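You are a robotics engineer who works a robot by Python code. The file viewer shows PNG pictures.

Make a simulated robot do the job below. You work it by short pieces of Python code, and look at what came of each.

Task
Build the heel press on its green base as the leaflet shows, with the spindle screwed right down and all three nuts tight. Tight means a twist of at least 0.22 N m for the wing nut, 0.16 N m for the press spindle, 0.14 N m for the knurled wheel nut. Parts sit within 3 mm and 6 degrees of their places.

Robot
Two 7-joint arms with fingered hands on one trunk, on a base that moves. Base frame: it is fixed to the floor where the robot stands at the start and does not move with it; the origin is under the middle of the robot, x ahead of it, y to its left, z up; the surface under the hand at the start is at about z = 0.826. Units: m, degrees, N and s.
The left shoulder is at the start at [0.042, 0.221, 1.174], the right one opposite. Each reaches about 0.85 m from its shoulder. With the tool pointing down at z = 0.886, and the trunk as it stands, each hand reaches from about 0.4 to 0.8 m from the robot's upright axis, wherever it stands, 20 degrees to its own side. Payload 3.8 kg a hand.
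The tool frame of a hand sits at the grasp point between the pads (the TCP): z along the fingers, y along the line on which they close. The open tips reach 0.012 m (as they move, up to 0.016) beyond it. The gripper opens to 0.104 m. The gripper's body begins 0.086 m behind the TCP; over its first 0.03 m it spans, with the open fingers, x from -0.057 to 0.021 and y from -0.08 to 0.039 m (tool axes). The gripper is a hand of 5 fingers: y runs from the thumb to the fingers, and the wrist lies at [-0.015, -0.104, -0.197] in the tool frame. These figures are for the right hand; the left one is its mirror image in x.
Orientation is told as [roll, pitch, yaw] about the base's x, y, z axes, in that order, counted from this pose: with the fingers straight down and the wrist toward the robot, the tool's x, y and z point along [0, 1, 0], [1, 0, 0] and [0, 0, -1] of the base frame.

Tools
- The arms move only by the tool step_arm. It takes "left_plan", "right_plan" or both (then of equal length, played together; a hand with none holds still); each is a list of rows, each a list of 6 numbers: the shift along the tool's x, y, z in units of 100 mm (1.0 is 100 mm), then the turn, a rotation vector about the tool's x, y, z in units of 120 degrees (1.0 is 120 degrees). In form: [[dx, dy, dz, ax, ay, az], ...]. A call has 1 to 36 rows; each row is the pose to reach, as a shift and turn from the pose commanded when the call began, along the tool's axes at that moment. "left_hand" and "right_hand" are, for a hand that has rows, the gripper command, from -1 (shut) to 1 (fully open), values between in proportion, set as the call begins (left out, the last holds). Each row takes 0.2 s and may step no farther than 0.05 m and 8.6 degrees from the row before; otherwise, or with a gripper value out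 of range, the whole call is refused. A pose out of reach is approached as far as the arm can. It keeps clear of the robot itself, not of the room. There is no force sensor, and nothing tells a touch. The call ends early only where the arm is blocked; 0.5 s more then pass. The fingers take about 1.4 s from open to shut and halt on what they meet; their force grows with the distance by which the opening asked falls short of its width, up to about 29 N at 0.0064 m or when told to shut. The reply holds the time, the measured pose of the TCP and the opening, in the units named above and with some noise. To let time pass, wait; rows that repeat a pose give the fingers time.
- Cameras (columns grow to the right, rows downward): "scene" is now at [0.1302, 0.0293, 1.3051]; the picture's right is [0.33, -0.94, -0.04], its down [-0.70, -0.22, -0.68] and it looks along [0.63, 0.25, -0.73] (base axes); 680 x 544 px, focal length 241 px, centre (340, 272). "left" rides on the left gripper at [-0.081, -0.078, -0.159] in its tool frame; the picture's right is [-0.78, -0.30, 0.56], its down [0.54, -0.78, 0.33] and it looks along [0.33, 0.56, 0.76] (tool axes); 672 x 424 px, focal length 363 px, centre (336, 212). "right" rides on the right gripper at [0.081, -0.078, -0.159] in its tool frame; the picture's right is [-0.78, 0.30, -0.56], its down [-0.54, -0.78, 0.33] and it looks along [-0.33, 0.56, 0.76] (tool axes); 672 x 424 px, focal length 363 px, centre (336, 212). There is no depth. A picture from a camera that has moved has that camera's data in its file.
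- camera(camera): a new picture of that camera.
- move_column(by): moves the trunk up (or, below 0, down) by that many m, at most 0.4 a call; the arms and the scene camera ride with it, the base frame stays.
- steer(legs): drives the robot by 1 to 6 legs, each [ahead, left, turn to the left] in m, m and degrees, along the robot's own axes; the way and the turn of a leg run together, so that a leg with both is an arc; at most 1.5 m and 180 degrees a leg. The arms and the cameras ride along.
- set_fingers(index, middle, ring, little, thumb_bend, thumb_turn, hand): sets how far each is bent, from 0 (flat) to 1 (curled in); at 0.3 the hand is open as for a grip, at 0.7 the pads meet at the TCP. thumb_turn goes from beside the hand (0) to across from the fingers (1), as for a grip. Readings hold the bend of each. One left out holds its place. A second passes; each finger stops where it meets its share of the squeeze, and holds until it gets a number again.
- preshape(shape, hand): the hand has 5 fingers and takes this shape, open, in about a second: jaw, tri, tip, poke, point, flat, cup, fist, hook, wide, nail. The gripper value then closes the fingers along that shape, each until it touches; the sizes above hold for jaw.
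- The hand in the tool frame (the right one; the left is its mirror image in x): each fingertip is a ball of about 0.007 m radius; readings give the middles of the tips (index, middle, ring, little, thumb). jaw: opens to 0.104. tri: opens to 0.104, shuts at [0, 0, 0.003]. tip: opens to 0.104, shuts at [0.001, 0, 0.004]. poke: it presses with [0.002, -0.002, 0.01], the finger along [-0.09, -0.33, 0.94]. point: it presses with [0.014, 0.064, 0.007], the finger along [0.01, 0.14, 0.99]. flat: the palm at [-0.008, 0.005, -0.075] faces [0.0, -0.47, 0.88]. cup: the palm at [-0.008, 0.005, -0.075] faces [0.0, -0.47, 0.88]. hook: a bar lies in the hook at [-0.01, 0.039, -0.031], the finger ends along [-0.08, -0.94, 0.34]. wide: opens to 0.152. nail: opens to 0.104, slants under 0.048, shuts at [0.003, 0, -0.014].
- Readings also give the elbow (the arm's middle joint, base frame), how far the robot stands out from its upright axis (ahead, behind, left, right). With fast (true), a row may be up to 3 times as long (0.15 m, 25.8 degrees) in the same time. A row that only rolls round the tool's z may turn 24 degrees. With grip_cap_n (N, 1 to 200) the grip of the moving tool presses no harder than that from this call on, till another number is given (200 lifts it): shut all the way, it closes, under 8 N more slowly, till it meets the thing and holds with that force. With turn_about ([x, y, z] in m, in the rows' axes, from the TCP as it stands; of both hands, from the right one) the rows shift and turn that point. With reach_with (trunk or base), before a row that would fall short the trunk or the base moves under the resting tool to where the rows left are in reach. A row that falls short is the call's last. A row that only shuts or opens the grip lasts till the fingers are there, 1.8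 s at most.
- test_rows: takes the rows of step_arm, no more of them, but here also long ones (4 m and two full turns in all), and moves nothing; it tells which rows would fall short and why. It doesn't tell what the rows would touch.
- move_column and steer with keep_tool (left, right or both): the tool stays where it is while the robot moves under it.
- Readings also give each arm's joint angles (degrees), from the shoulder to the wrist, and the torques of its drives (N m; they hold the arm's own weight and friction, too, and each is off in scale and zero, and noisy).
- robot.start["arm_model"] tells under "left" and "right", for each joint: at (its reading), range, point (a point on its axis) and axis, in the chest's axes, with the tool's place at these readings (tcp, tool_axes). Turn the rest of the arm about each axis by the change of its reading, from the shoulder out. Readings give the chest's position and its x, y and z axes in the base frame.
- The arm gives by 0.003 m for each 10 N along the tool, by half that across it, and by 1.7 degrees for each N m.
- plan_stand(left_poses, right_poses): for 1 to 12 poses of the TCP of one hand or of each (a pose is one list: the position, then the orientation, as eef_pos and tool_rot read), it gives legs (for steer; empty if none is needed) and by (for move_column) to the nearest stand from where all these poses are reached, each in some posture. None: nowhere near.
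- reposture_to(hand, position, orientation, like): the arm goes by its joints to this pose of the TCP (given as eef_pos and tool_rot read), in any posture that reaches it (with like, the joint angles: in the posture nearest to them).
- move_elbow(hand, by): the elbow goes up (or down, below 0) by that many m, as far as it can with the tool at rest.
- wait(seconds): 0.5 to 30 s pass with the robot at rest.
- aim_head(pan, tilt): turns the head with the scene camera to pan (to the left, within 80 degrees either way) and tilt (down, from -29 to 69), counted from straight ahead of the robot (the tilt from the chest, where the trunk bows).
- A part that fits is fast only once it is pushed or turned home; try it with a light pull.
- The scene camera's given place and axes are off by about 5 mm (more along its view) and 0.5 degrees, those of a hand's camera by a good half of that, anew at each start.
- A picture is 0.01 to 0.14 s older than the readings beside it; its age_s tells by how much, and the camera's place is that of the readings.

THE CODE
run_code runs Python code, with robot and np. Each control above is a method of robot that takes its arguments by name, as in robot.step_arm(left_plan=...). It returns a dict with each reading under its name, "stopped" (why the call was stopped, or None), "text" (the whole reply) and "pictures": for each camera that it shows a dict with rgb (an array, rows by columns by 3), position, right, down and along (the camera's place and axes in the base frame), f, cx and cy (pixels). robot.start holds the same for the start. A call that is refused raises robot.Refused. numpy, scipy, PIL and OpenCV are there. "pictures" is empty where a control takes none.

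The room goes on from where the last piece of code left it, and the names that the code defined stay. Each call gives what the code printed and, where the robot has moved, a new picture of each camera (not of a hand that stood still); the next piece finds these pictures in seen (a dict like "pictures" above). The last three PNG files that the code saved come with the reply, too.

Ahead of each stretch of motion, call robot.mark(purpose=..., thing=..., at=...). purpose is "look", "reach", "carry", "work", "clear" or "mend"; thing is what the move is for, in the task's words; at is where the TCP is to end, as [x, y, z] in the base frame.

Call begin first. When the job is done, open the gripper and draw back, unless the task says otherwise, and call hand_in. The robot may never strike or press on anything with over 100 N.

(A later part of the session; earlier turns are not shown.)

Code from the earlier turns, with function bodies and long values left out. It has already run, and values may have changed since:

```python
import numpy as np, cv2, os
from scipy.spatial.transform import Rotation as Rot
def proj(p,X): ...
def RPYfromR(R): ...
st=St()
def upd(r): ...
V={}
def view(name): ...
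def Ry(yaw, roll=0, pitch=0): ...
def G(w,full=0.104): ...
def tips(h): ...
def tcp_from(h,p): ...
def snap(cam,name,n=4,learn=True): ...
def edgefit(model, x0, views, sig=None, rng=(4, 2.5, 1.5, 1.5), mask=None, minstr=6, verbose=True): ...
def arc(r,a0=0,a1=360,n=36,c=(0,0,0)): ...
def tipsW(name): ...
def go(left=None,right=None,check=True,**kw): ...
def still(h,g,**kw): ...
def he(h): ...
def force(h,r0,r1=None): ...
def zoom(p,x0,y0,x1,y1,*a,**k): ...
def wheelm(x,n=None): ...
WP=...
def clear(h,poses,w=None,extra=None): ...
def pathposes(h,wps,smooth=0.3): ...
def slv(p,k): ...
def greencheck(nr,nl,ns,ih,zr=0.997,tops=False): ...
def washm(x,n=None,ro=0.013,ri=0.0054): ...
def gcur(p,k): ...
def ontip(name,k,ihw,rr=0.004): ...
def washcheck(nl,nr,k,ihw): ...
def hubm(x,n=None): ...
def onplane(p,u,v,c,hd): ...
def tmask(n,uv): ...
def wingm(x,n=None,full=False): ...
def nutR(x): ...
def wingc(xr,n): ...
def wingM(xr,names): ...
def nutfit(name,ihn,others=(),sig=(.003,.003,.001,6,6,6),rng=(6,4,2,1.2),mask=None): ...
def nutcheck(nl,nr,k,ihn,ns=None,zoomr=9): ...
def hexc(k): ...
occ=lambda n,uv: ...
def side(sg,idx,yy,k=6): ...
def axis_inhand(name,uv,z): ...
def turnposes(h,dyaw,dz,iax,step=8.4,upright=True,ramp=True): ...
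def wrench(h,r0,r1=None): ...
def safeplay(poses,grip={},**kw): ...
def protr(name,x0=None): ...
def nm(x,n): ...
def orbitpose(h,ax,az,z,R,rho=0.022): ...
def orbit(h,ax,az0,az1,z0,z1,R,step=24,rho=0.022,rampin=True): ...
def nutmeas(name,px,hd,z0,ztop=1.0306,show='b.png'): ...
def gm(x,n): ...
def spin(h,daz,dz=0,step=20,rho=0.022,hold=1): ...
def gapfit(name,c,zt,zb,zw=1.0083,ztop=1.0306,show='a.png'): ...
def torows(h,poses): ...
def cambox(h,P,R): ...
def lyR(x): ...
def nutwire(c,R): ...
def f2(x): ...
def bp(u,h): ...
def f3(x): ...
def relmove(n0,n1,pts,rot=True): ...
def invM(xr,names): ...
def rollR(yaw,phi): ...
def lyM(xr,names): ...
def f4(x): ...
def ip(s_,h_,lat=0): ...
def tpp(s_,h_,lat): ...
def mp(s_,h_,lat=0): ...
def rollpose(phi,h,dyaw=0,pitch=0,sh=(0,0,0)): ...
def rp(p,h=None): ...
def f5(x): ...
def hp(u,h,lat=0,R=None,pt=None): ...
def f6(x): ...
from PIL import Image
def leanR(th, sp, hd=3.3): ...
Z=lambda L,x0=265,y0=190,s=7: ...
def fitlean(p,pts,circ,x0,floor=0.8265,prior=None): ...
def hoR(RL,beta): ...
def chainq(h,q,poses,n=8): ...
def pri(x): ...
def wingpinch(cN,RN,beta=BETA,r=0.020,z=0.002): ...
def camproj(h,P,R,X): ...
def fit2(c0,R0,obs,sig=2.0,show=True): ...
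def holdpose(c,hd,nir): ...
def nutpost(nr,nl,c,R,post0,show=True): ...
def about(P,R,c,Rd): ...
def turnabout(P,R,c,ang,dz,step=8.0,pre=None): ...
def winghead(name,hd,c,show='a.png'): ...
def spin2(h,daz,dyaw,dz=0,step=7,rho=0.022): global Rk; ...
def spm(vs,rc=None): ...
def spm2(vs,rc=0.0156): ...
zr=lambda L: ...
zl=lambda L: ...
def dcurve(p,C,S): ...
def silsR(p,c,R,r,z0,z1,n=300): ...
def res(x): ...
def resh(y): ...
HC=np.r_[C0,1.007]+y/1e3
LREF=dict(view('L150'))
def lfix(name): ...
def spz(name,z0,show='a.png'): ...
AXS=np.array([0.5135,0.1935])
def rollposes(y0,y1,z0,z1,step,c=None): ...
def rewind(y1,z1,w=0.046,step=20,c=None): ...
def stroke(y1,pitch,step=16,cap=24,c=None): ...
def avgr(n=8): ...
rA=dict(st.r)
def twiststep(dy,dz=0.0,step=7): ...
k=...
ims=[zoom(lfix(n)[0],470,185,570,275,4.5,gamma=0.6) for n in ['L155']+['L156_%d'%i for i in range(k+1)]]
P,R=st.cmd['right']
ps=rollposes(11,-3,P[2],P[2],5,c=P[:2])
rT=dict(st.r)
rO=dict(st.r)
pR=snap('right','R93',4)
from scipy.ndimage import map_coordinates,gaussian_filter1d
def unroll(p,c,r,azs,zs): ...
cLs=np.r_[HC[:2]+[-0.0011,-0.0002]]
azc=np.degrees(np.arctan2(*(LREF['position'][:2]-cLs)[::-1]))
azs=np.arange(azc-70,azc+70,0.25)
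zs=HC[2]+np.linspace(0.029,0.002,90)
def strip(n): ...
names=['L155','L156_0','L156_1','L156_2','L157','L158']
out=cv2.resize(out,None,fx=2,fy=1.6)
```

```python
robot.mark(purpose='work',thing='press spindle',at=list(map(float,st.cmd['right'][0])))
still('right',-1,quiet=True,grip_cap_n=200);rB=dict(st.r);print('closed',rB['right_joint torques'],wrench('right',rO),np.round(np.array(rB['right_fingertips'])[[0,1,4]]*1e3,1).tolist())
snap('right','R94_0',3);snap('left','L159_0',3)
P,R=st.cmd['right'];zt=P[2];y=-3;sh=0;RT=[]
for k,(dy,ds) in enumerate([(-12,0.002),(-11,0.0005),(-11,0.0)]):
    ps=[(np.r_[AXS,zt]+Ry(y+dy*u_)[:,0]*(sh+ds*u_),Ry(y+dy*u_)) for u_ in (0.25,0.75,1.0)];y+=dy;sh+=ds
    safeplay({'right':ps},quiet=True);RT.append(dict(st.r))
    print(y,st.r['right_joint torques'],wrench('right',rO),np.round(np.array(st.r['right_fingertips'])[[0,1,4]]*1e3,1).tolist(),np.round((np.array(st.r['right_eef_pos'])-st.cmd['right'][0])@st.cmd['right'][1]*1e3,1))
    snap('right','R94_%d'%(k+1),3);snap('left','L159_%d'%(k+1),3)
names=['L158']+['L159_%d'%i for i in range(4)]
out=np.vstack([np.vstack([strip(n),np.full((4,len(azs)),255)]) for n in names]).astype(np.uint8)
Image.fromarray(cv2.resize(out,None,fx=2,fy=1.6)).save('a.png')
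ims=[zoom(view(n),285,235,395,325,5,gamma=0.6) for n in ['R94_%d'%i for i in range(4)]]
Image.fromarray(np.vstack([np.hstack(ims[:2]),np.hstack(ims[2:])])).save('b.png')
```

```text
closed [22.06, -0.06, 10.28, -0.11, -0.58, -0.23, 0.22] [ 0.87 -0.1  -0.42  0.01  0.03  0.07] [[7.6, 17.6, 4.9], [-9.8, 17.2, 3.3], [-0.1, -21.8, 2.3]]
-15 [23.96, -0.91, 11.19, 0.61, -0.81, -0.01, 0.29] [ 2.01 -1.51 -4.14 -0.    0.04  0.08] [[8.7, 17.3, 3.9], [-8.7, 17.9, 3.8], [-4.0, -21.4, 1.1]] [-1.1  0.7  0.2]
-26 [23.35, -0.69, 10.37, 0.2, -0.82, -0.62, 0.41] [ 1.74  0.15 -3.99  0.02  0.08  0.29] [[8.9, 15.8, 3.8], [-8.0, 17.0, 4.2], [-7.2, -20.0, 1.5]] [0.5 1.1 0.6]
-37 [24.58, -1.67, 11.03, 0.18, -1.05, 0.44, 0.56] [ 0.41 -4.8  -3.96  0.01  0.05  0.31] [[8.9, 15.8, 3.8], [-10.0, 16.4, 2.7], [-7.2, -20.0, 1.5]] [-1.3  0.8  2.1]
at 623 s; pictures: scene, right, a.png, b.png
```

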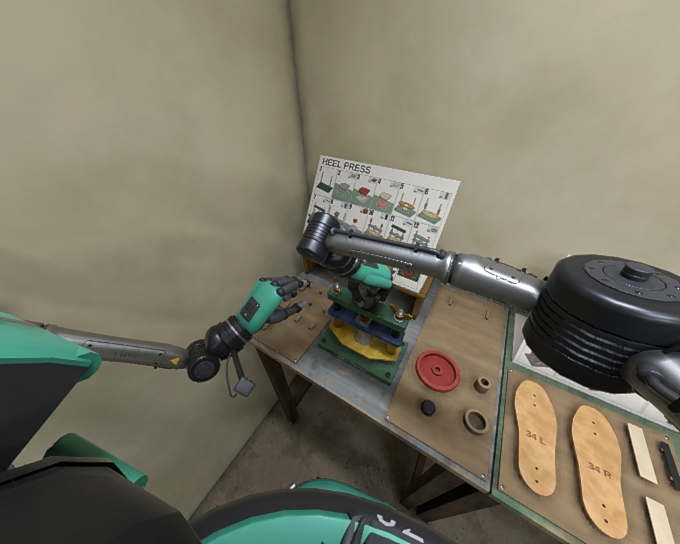

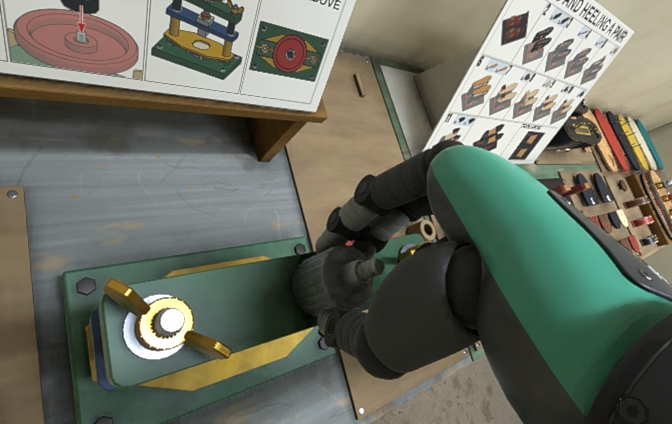

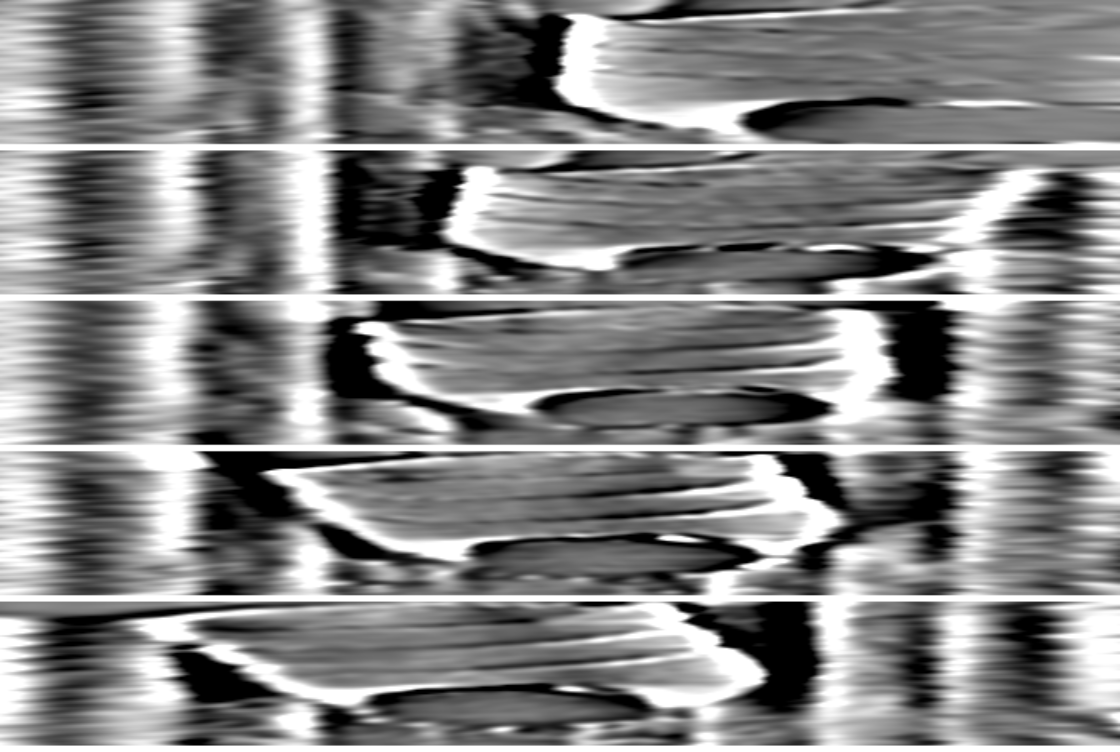

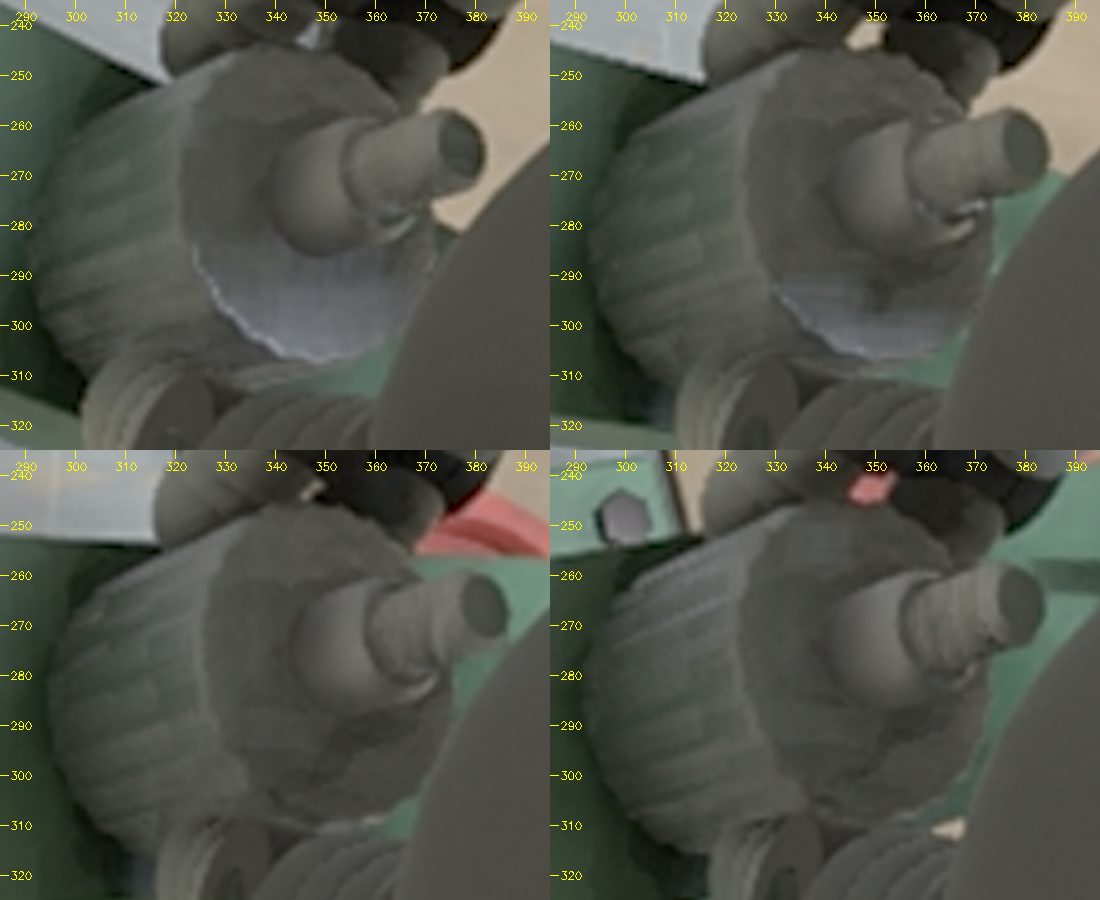

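```python
robot.mark(purpose='clear',thing='press spindle',at=list(map(float,st.cmd['right'][0]+[0,0,0.06])))
still('right',G(0.052),quiet=True);rO2=dict(st.r)
print(rO2['right_joint torques'],'wrench that was held',wrench('right',rO2,RT[-1]),wrench('right',rO2,RT[-2]))
pR=snap('right','R95',4);pL=snap('left','L160',4)
vs={'R95':pR};Pv,Rv=tcp_from('right',V['R95']['raw'])
xs2=edgefit(spm2(vs),Pv+Rv@[-0.002,0,-0.0115],vs,sig=[.003,.003,.001]);print('collar top',np.round(xs2,4))
names=['L158','L159_2','L159_3','L160']
out=np.vstack([np.vstack([strip(n),np.full((4,len(azs)),255)]) for n in names]).astype(np.uint8)
Image.fromarray(cv2.resize(out,None,fx=2,fy=1.6)).save('c.png')
print(np.round(WP,4))
vs={n:view(n) for n in ('R83','R84','R85')}
xw=edgefit(wheelm,WP,vs,sig=[.003,.003,.001,.002,.002,.002,.002])
u=proj(vs['R84'],xw[:3]);zoom(vs['R84'],u[0]-105,u[1]-95,u[0]+105,u[1]+95,5,'a.png',gamma=0.7,marks=wheelm(xw))
zoom(vs['R85'],0,160,90,270,9,'b.png',gamma=0.6)
```

```text
[22.39, -0.64, 9.22, 0.93, -0.48, -0.43, 0.18] wrench that was held [-1.91 -5.07 -2.34  0.   -0.04  0.27] [-0.63 -0.37 -2.44  0.01 -0.01  0.24]
fit [0.5125 0.1951 1.0385] n {'R95': 35} med 0.24
collar top [0.5125 0.1951 1.0385]
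[ 0.5557 -0.002   0.8411  0.0438  0.0065  0.8392  0.0131]
fit [ 0.5538 -0.0031  0.8432  0.0432  0.0064  0.841   0.0133] n {'R83': 112, 'R84': 120, 'R85': 116} med 0.62
at 625 s; pictures: scene, right, c.png, a.png, b.png
```

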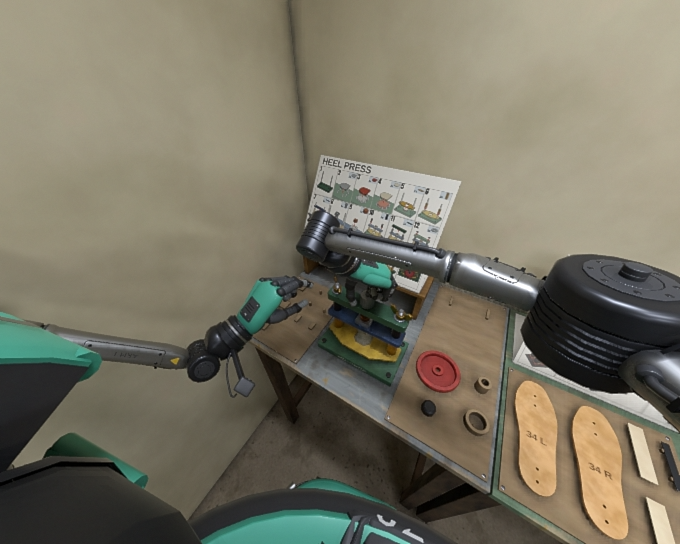

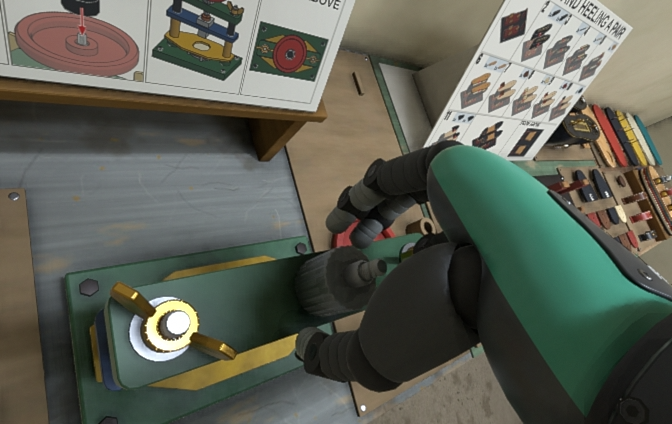

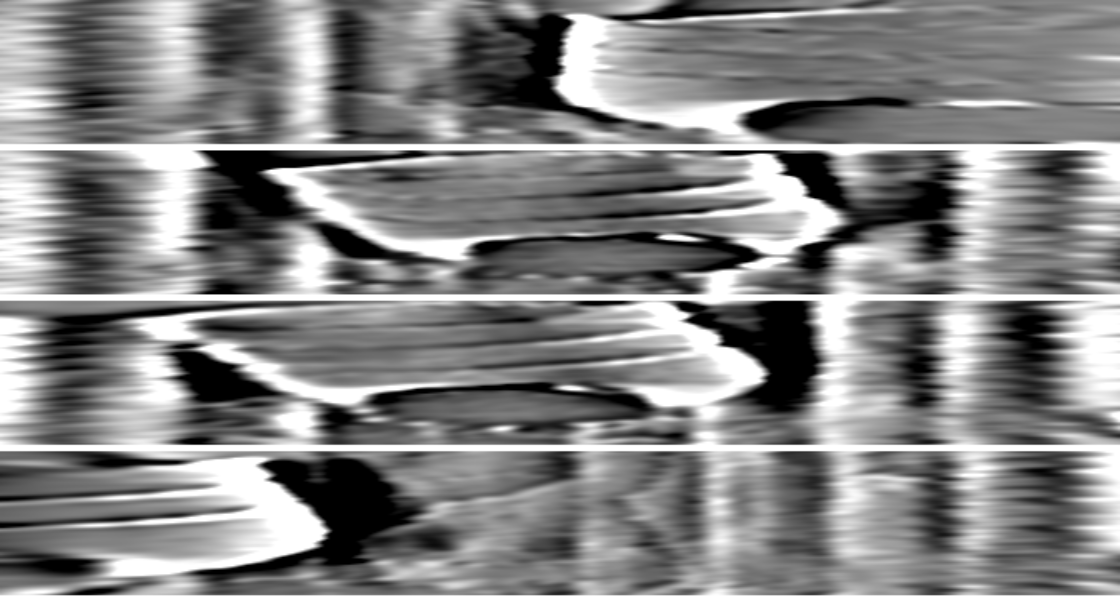

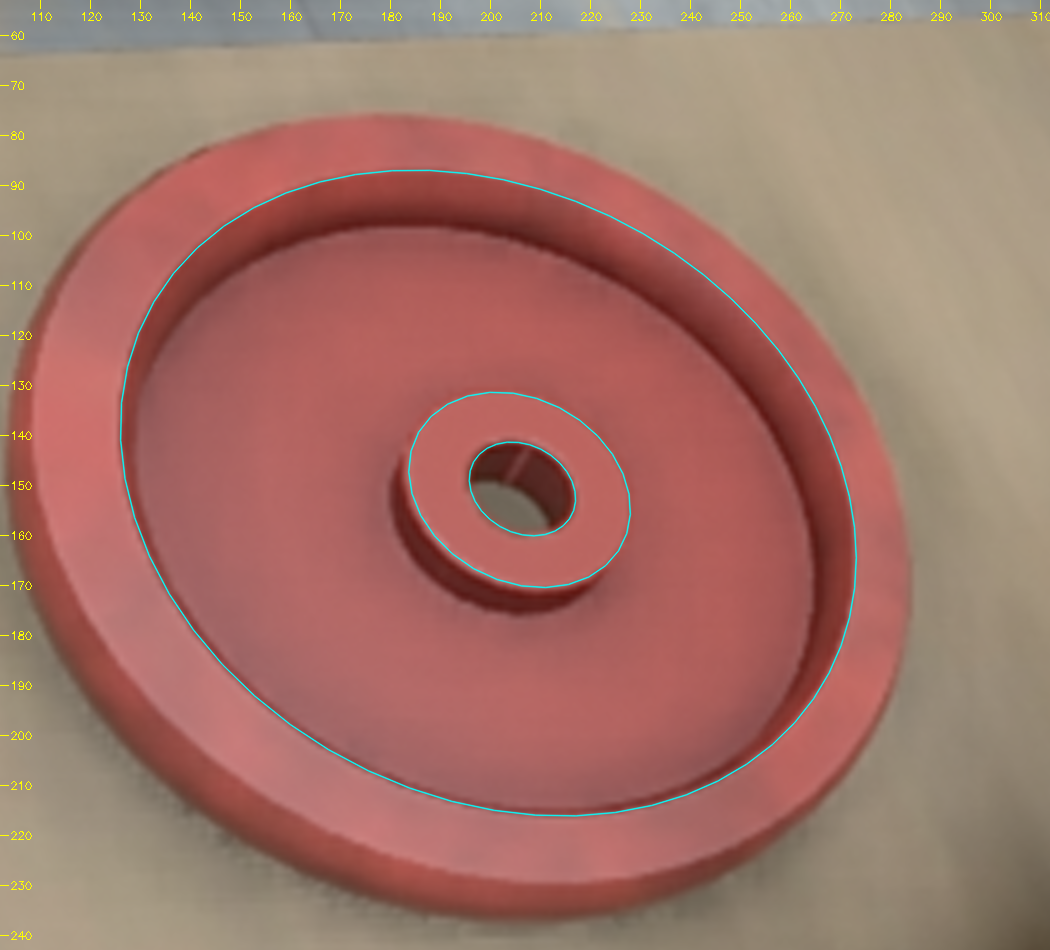

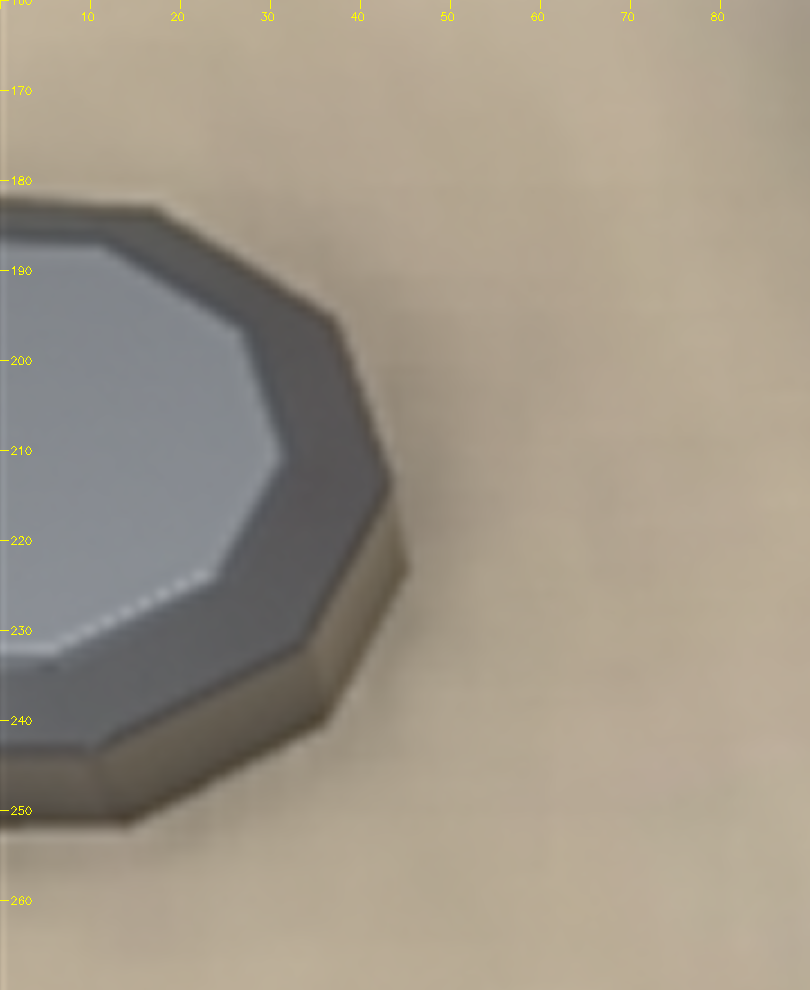

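```python
P,R=st.cmd['right'];WC=np.array([0.5545,-0.0027,0.842]);RW=Ry(30)
iw=np.array([-0.004,0.0,0]);Pw=WC-RW@iw
w=[(P+[0,0,0.052],Ry(-30),0.08),(np.array([0.53,0.07,1.085]),Ry(0),0.15),(np.array([0.553,0.01,1.01]),Ry(20),0.15),(Pw+[0,0,0.055],RW,0.12)]
ps=pathposes('right',w);clear('right',ps)
robot.mark(purpose='reach',thing='red wheel',at=list(map(float,Pw-[0,0,0.004])))
go(right=w,gr=G(0.07))
upd(robot.preshape(shape='wide',hand='right'));tips('right')
pR=snap('right','R96',5);pL=snap('left','L161',4);vs={'R96':pR}
xw=edgefit(wheelm,np.r_[WC,0.0435,0.0064,0.840,0.0132],vs,sig=[.003,.003,.0007,.0005,.0005,.001,.0005])
u=proj(pR,xw[:3]);zoom(pR,u[0]-115,u[1]-100,u[0]+115,u[1]+100,4.5,'b.png',gamma=0.7,marks=wheelm(xw)+[arc(0.052,c=xw[:3]),arc(0.052,c=np.r_[xw[:2],0.8265])])
zoom(lfix('L161')[0],455,165,575,285,8,'a.png',gamma=0.6)
```

```text
right clear mm (row,pt) {'postL': (45, 0, 21), 'postR': (37, 0, 16), 'blue': (69, 16, 3), 'shelf': (101, 15, 3), 'leaflet': (138, 0, 0), 'green': (11, 0, 20), 'yellow': (76, 16, 0), 'base': (73, 16, 0)}
t=628.7 stopped=None
 right pos [ 0.5521 -0.0004  0.8977] rot [0.2, 0.2, 30.1] w 0.0704 err(mm) [-0.4 -1.2  0.7] (deg) [0.1 0.3 0.1]
   q [77.6, 45.4, -110.7, 111.1, 28.7, -51.2, 78.5] tq [18.68, 0.46, 10.41, 2.77, -0.61, 0.42, 0.23] elbow [0.4245, -0.3598, 1.2392]
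 TEXT: ["right joints allow a turn about the tool's z of: [130.0, -40.0]"]
right wide w 0.1508 bend [0.15, 0.18, 0.2, 0.14, 0.0, 1.0] tips [[0.0068, 0.0821, -0.0144], [-0.0113, 0.0793, -0.0107], [-0.0291, 0.0732, -0.0126], [-0.0478, 0.0686, -0.0285], [0.0003, -0.0829, -0.0142]]
fit [ 0.5542 -0.0026  0.842   0.0435  0.0064  0.84    0.0136] n {'R96': 120} med 0.13
at 630 s; pictures: scene, right, b.png, a.png
```

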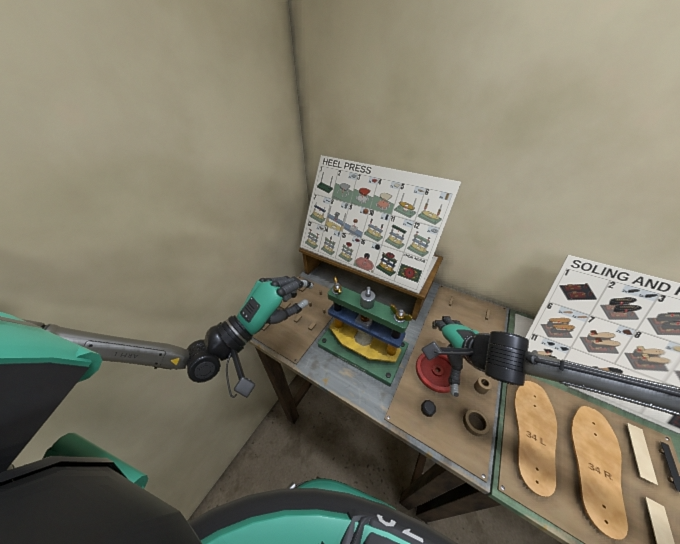

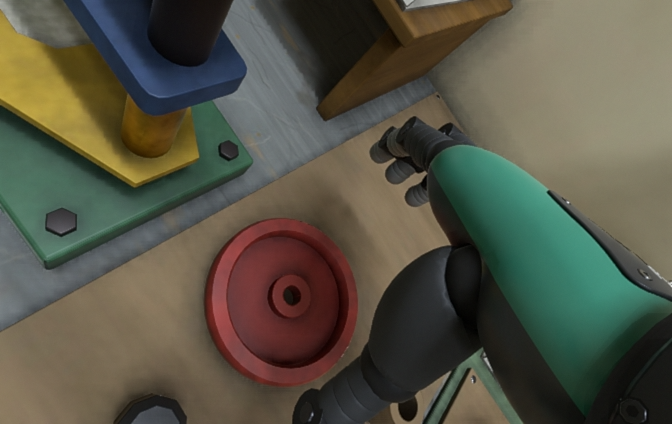

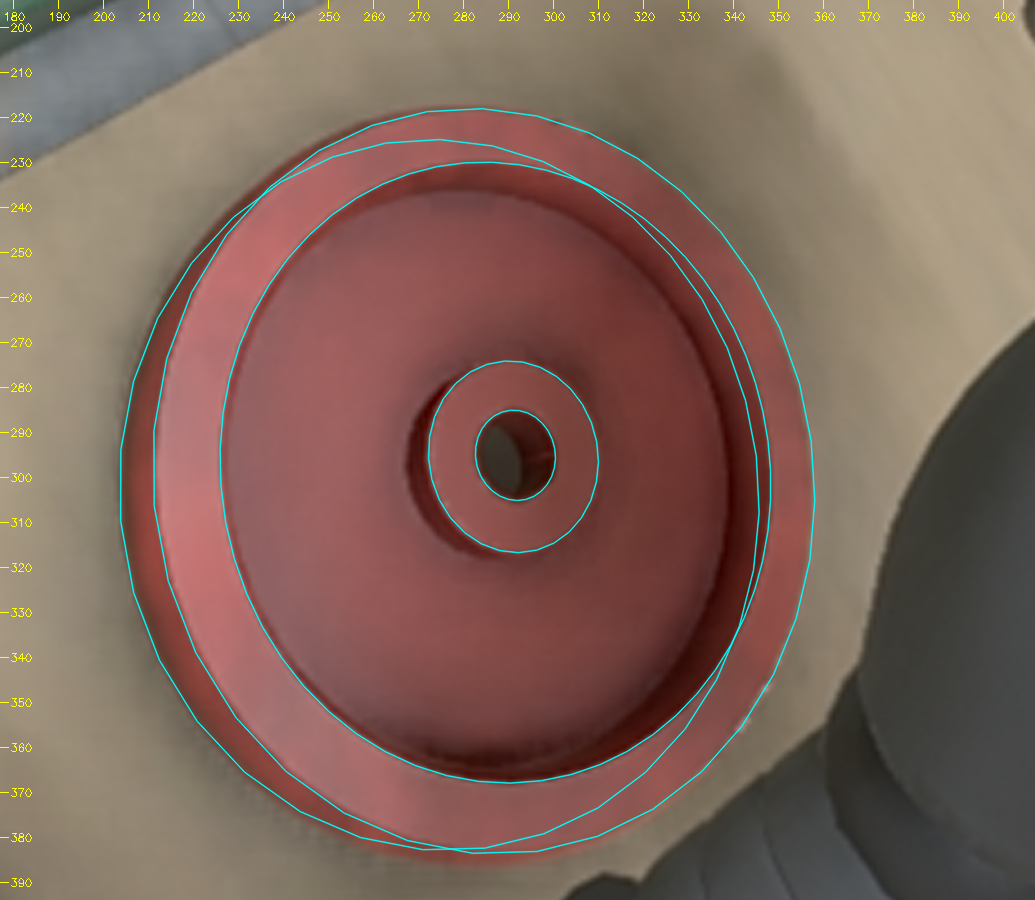

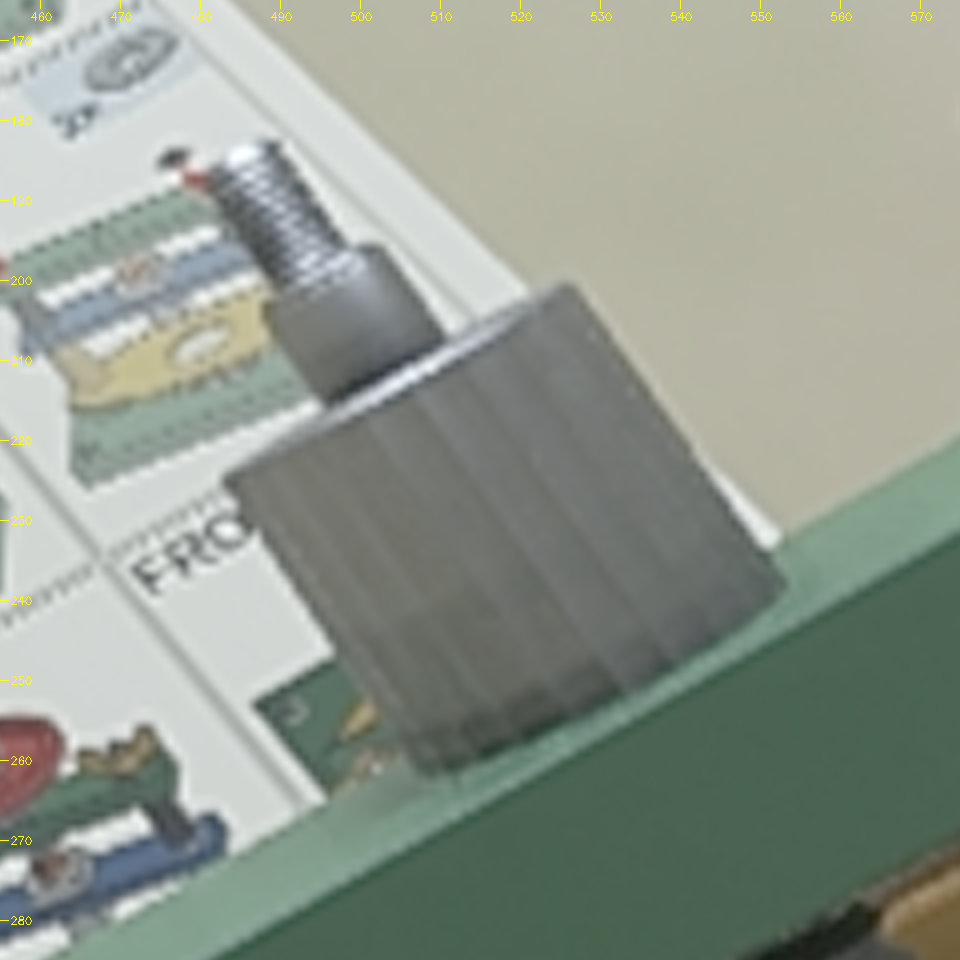

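```python
Pv,Rv=tcp_from('right',V['R96']['raw']);P,R=st.cmd['right'];off=Pv-P;print(np.round(off,4))
WC=xw[:3].copy();Pw=np.r_[WC[:2],0.8378]-RW@iw-off*[0.7,0.7,0];r0=dict(st.r)
go(right=[(Pw+[0,0,0.02],RW,0.07),(Pw,RW,0.04)],gr=G(0.12,0.152));tips('right');print(force('right',r0))
pR=snap('right','R97',5);vs={'R97':pR}
def wheelm2(x,n=None): return [arc(0.0435,c=x[:3],a0=60,a1=230,n=40) if False else arc(0.0435,60,230,40,c=x[:3]),arc(0.0064,c=np.r_[x[:2],x[2]-0.002],n=30),arc(0.0135,c=np.r_[x[:2],x[2]-0.002],n=30)]
xw2=edgefit(wheelm2,WC,vs,sig=[.003,.003,.001])
Pv,Rv=tcp_from('right',V['R97']['raw']);print('wheel in tool',np.round(Rv.T@(xw2-Pv),4))
zoom(pR,215,150,455,400,4,'b.png',gamma=0.7,marks=wheelm2(xw2)+list(tipsW('R97')))
```

```text
[-0.0008 -0.0009  0.0006]
t=631.5 stopped=None
 right pos [0.5544 0.0016 0.8382] rot [0.2, 0.1, 29.9] w 0.1215 err(mm) [1.6 0.1 0.4] (deg) [ 0.1  0.2 -0.1]
   q [71.3, 41.4, -112.1, 102.9, 21.5, -46.7, 82.8] tq [18.83, 0.98, 9.85, 2.95, -0.61, 0.2, 0.23] elbow [0.4232, -0.3381, 1.2103]
 TEXT: ["right joints allow a turn about the tool's z of: [150.0, -40.0]"]
right wide w 0.1215 bend [0.27, 0.26, 0.25, 0.19, 0.01, 0.98] tips [[0.0061, 0.0664, -0.0019], [-0.0108, 0.0671, -0.001], [-0.0271, 0.0682, -0.0049], [-0.044, 0.0649, -0.0244], [-0.0002, -0.067, -0.0024]]
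[-0.2 -0.4  1.3]
fit [ 0.5532 -0.0017  0.8411] n {'R97': 86} med 0.13
wheel in tool [-0.003   0.0002 -0.0034]
at 632 s; pictures: scene, right, b.png
```

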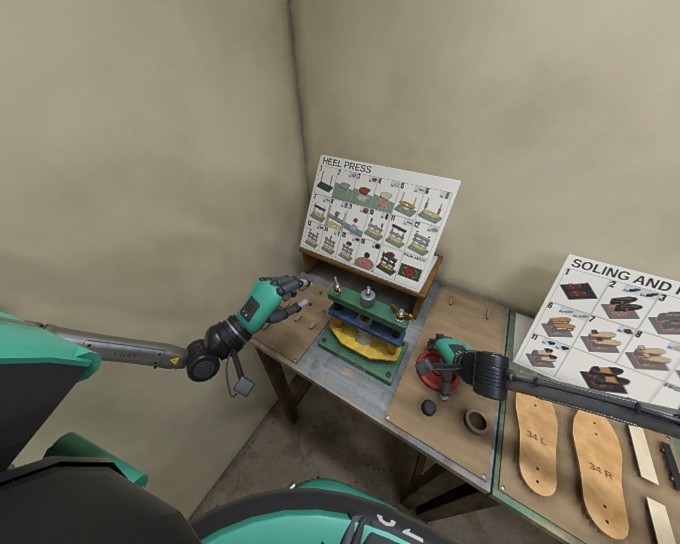

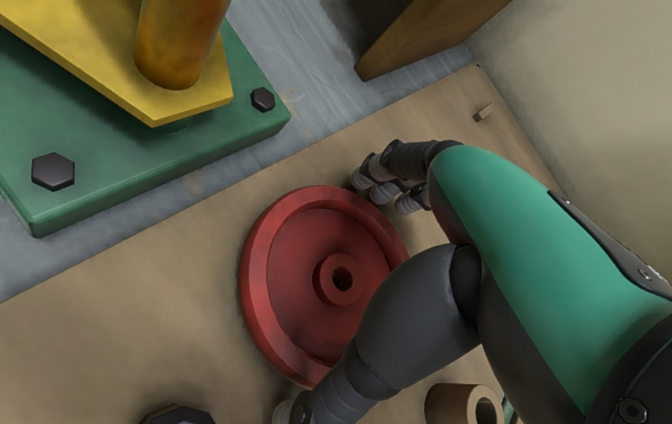

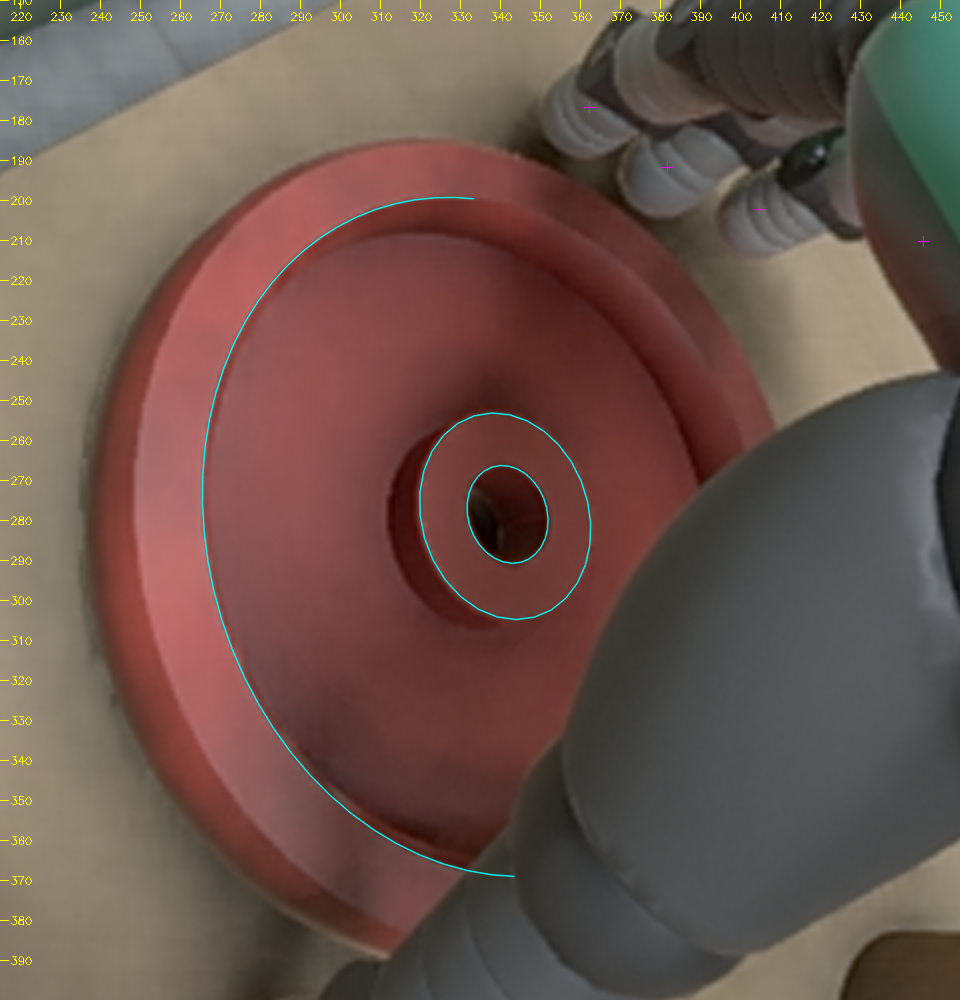

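```python
P,R=st.cmd['right']
go(right=[(P-[0,0,0.0015],None,0.02)],quiet=True,smooth=0.1)
still('right',-1,grip_cap_n=24,quiet=True);tips('right');print(force('right',r0));r1=dict(st.r)
P,R=st.cmd['right']
robot.mark(purpose='carry',thing='red wheel',at=[0.5135,0.1935,1.05])
go(right=[(P+[0,0,0.009],None,0.02)],quiet=True);tips('right');print(force('right',r0))
pR=snap('right','R98',5);vs={'R98':pR};Pv,Rv=tcp_from('right',V['R98']['raw'])
def wheelm3(x,n=None):
    R=Rot.from_rotvec(np.radians([x[3],x[4],0])).as_matrix();c=np.array(x[:3])
    return [q@R.T+c for q in (arc(0.0435,st.wa-20,st.wa+190,50),arc(0.0064,c=(0,0,-0.002),n=30),arc(0.0135,c=(0,0,-0.002),n=30),arc(0.0505,st.wa+60,st.wa+170,30))]
st.wa=30
xw3=edgefit(wheelm3,np.r_[Pv+Rv@[-0.003,0,-0.0045],0,0],vs,sig=[.003,.003,.002,3,3]);print('wheel in tool',np.round(Rv.T@(xw3[:3]-Pv),4))
zoom(pR,215,150,455,400,4,'b.png',gamma=0.7,marks=wheelm3(xw3)+list(tipsW('R98')))
```

```text
right wide w 0.099 bend [0.32, 0.31, 0.34, 0.36, 0.3, 0.97] tips [[0.0062, 0.0581, 0.0023], [-0.0113, 0.0578, 0.0036], [-0.0283, 0.0542, 0.0], [-0.0427, 0.0532, -0.0168], [0.0, -0.0571, 0.0021]]
[0.9 0.1 6.6]
right wide w 0.0465 bend [0.42, 0.42, 0.39, 0.39, 0.37, 1.0] tips [[0.0058, 0.0409, 0.0068], [-0.0111, 0.0439, 0.0042], [-0.0265, 0.0472, 0.0008], [-0.0433, 0.0486, -0.0155], [0.0011, -0.0231, 0.0059]]
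[-1.   0.1 12.7]
fit [ 0.5562 -0.0041  0.8491 -4.7522 -9.2918] n {'R98': 39} med 0.47
wheel in tool [-0.0058  0.001  -0.0001]
at 635 s; pictures: scene, right, b.png
```

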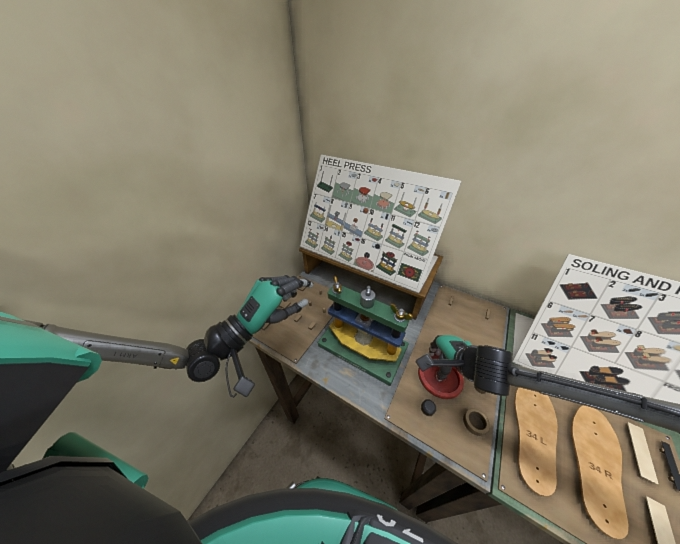

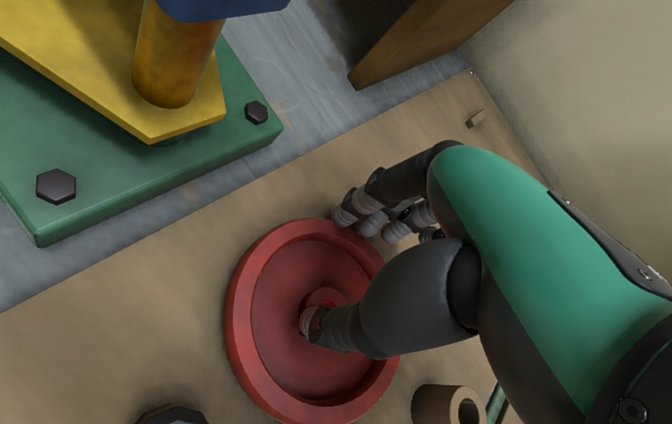

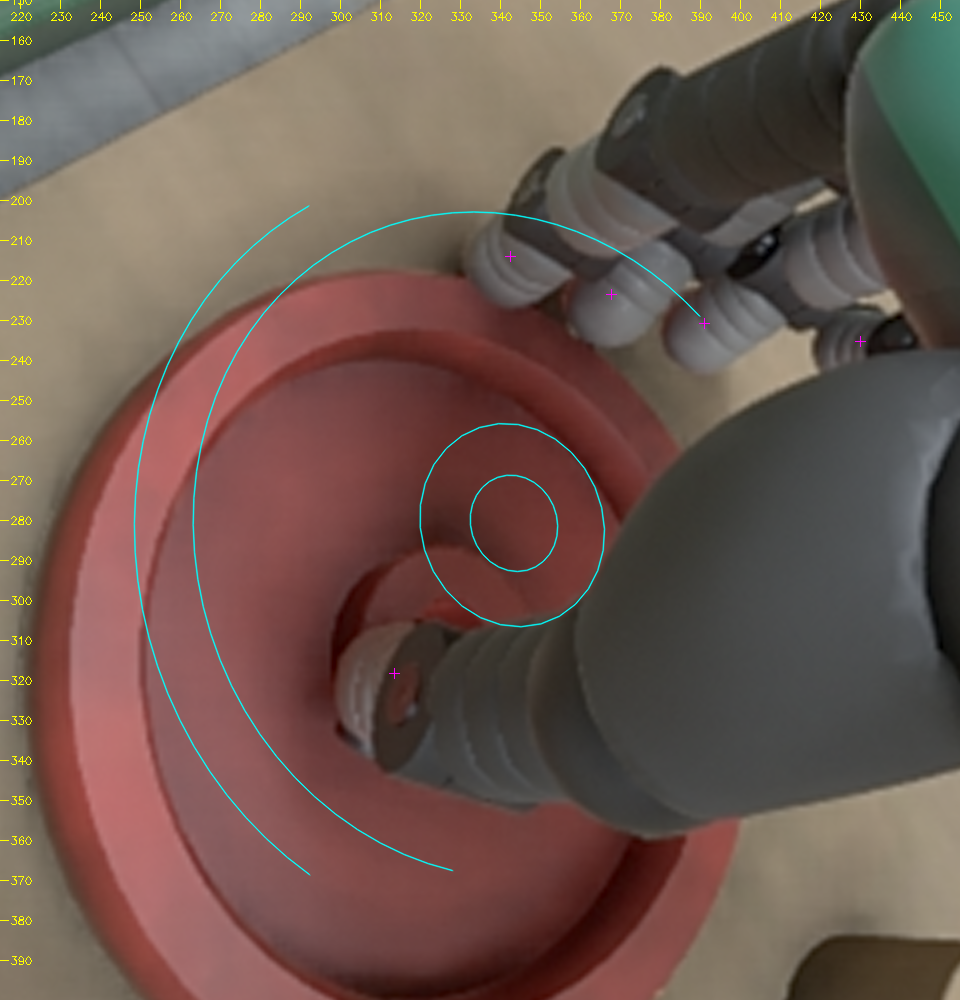

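```python
P,R=st.cmd['right']
robot.mark(purpose='mend',thing='red wheel',at=list(map(float,P+[0,0,0.022])))
go(right=[(P+[0,0,0.022],None,0.05)],gr=G(0.056,0.152),quiet=True);tips('right');print(force('right',r0))
pR=snap('right','R99',5);pS=snap('scene','S49',5)
zoom(view('R83'),260,300,420,424,6,'a.png',gamma=0.6)
us=proj(pS,np.array([0.54,-0.01,0.835]));zoom(pS,us[0]-45,us[1]-45,us[0]+45,us[1]+35,11,'b.png',gamma=0.7)
zoom(view('R80'),215,185,335,295,8,'c.png',gamma=0.7)
```

```text
right wide w 0.0734 bend [0.36, 0.42, 0.38, 0.42, 0.46, 0.99] tips [[0.0063, 0.0489, 0.0061], [-0.0108, 0.0431, 0.0042], [-0.0264, 0.0492, -0.0011], [-0.042, 0.0465, -0.0139], [0.0003, -0.0361, 0.0035]]
[-0.7 -1.   2.4]
at 637 s; pictures: scene, right, a.png, b.png, c.png
```

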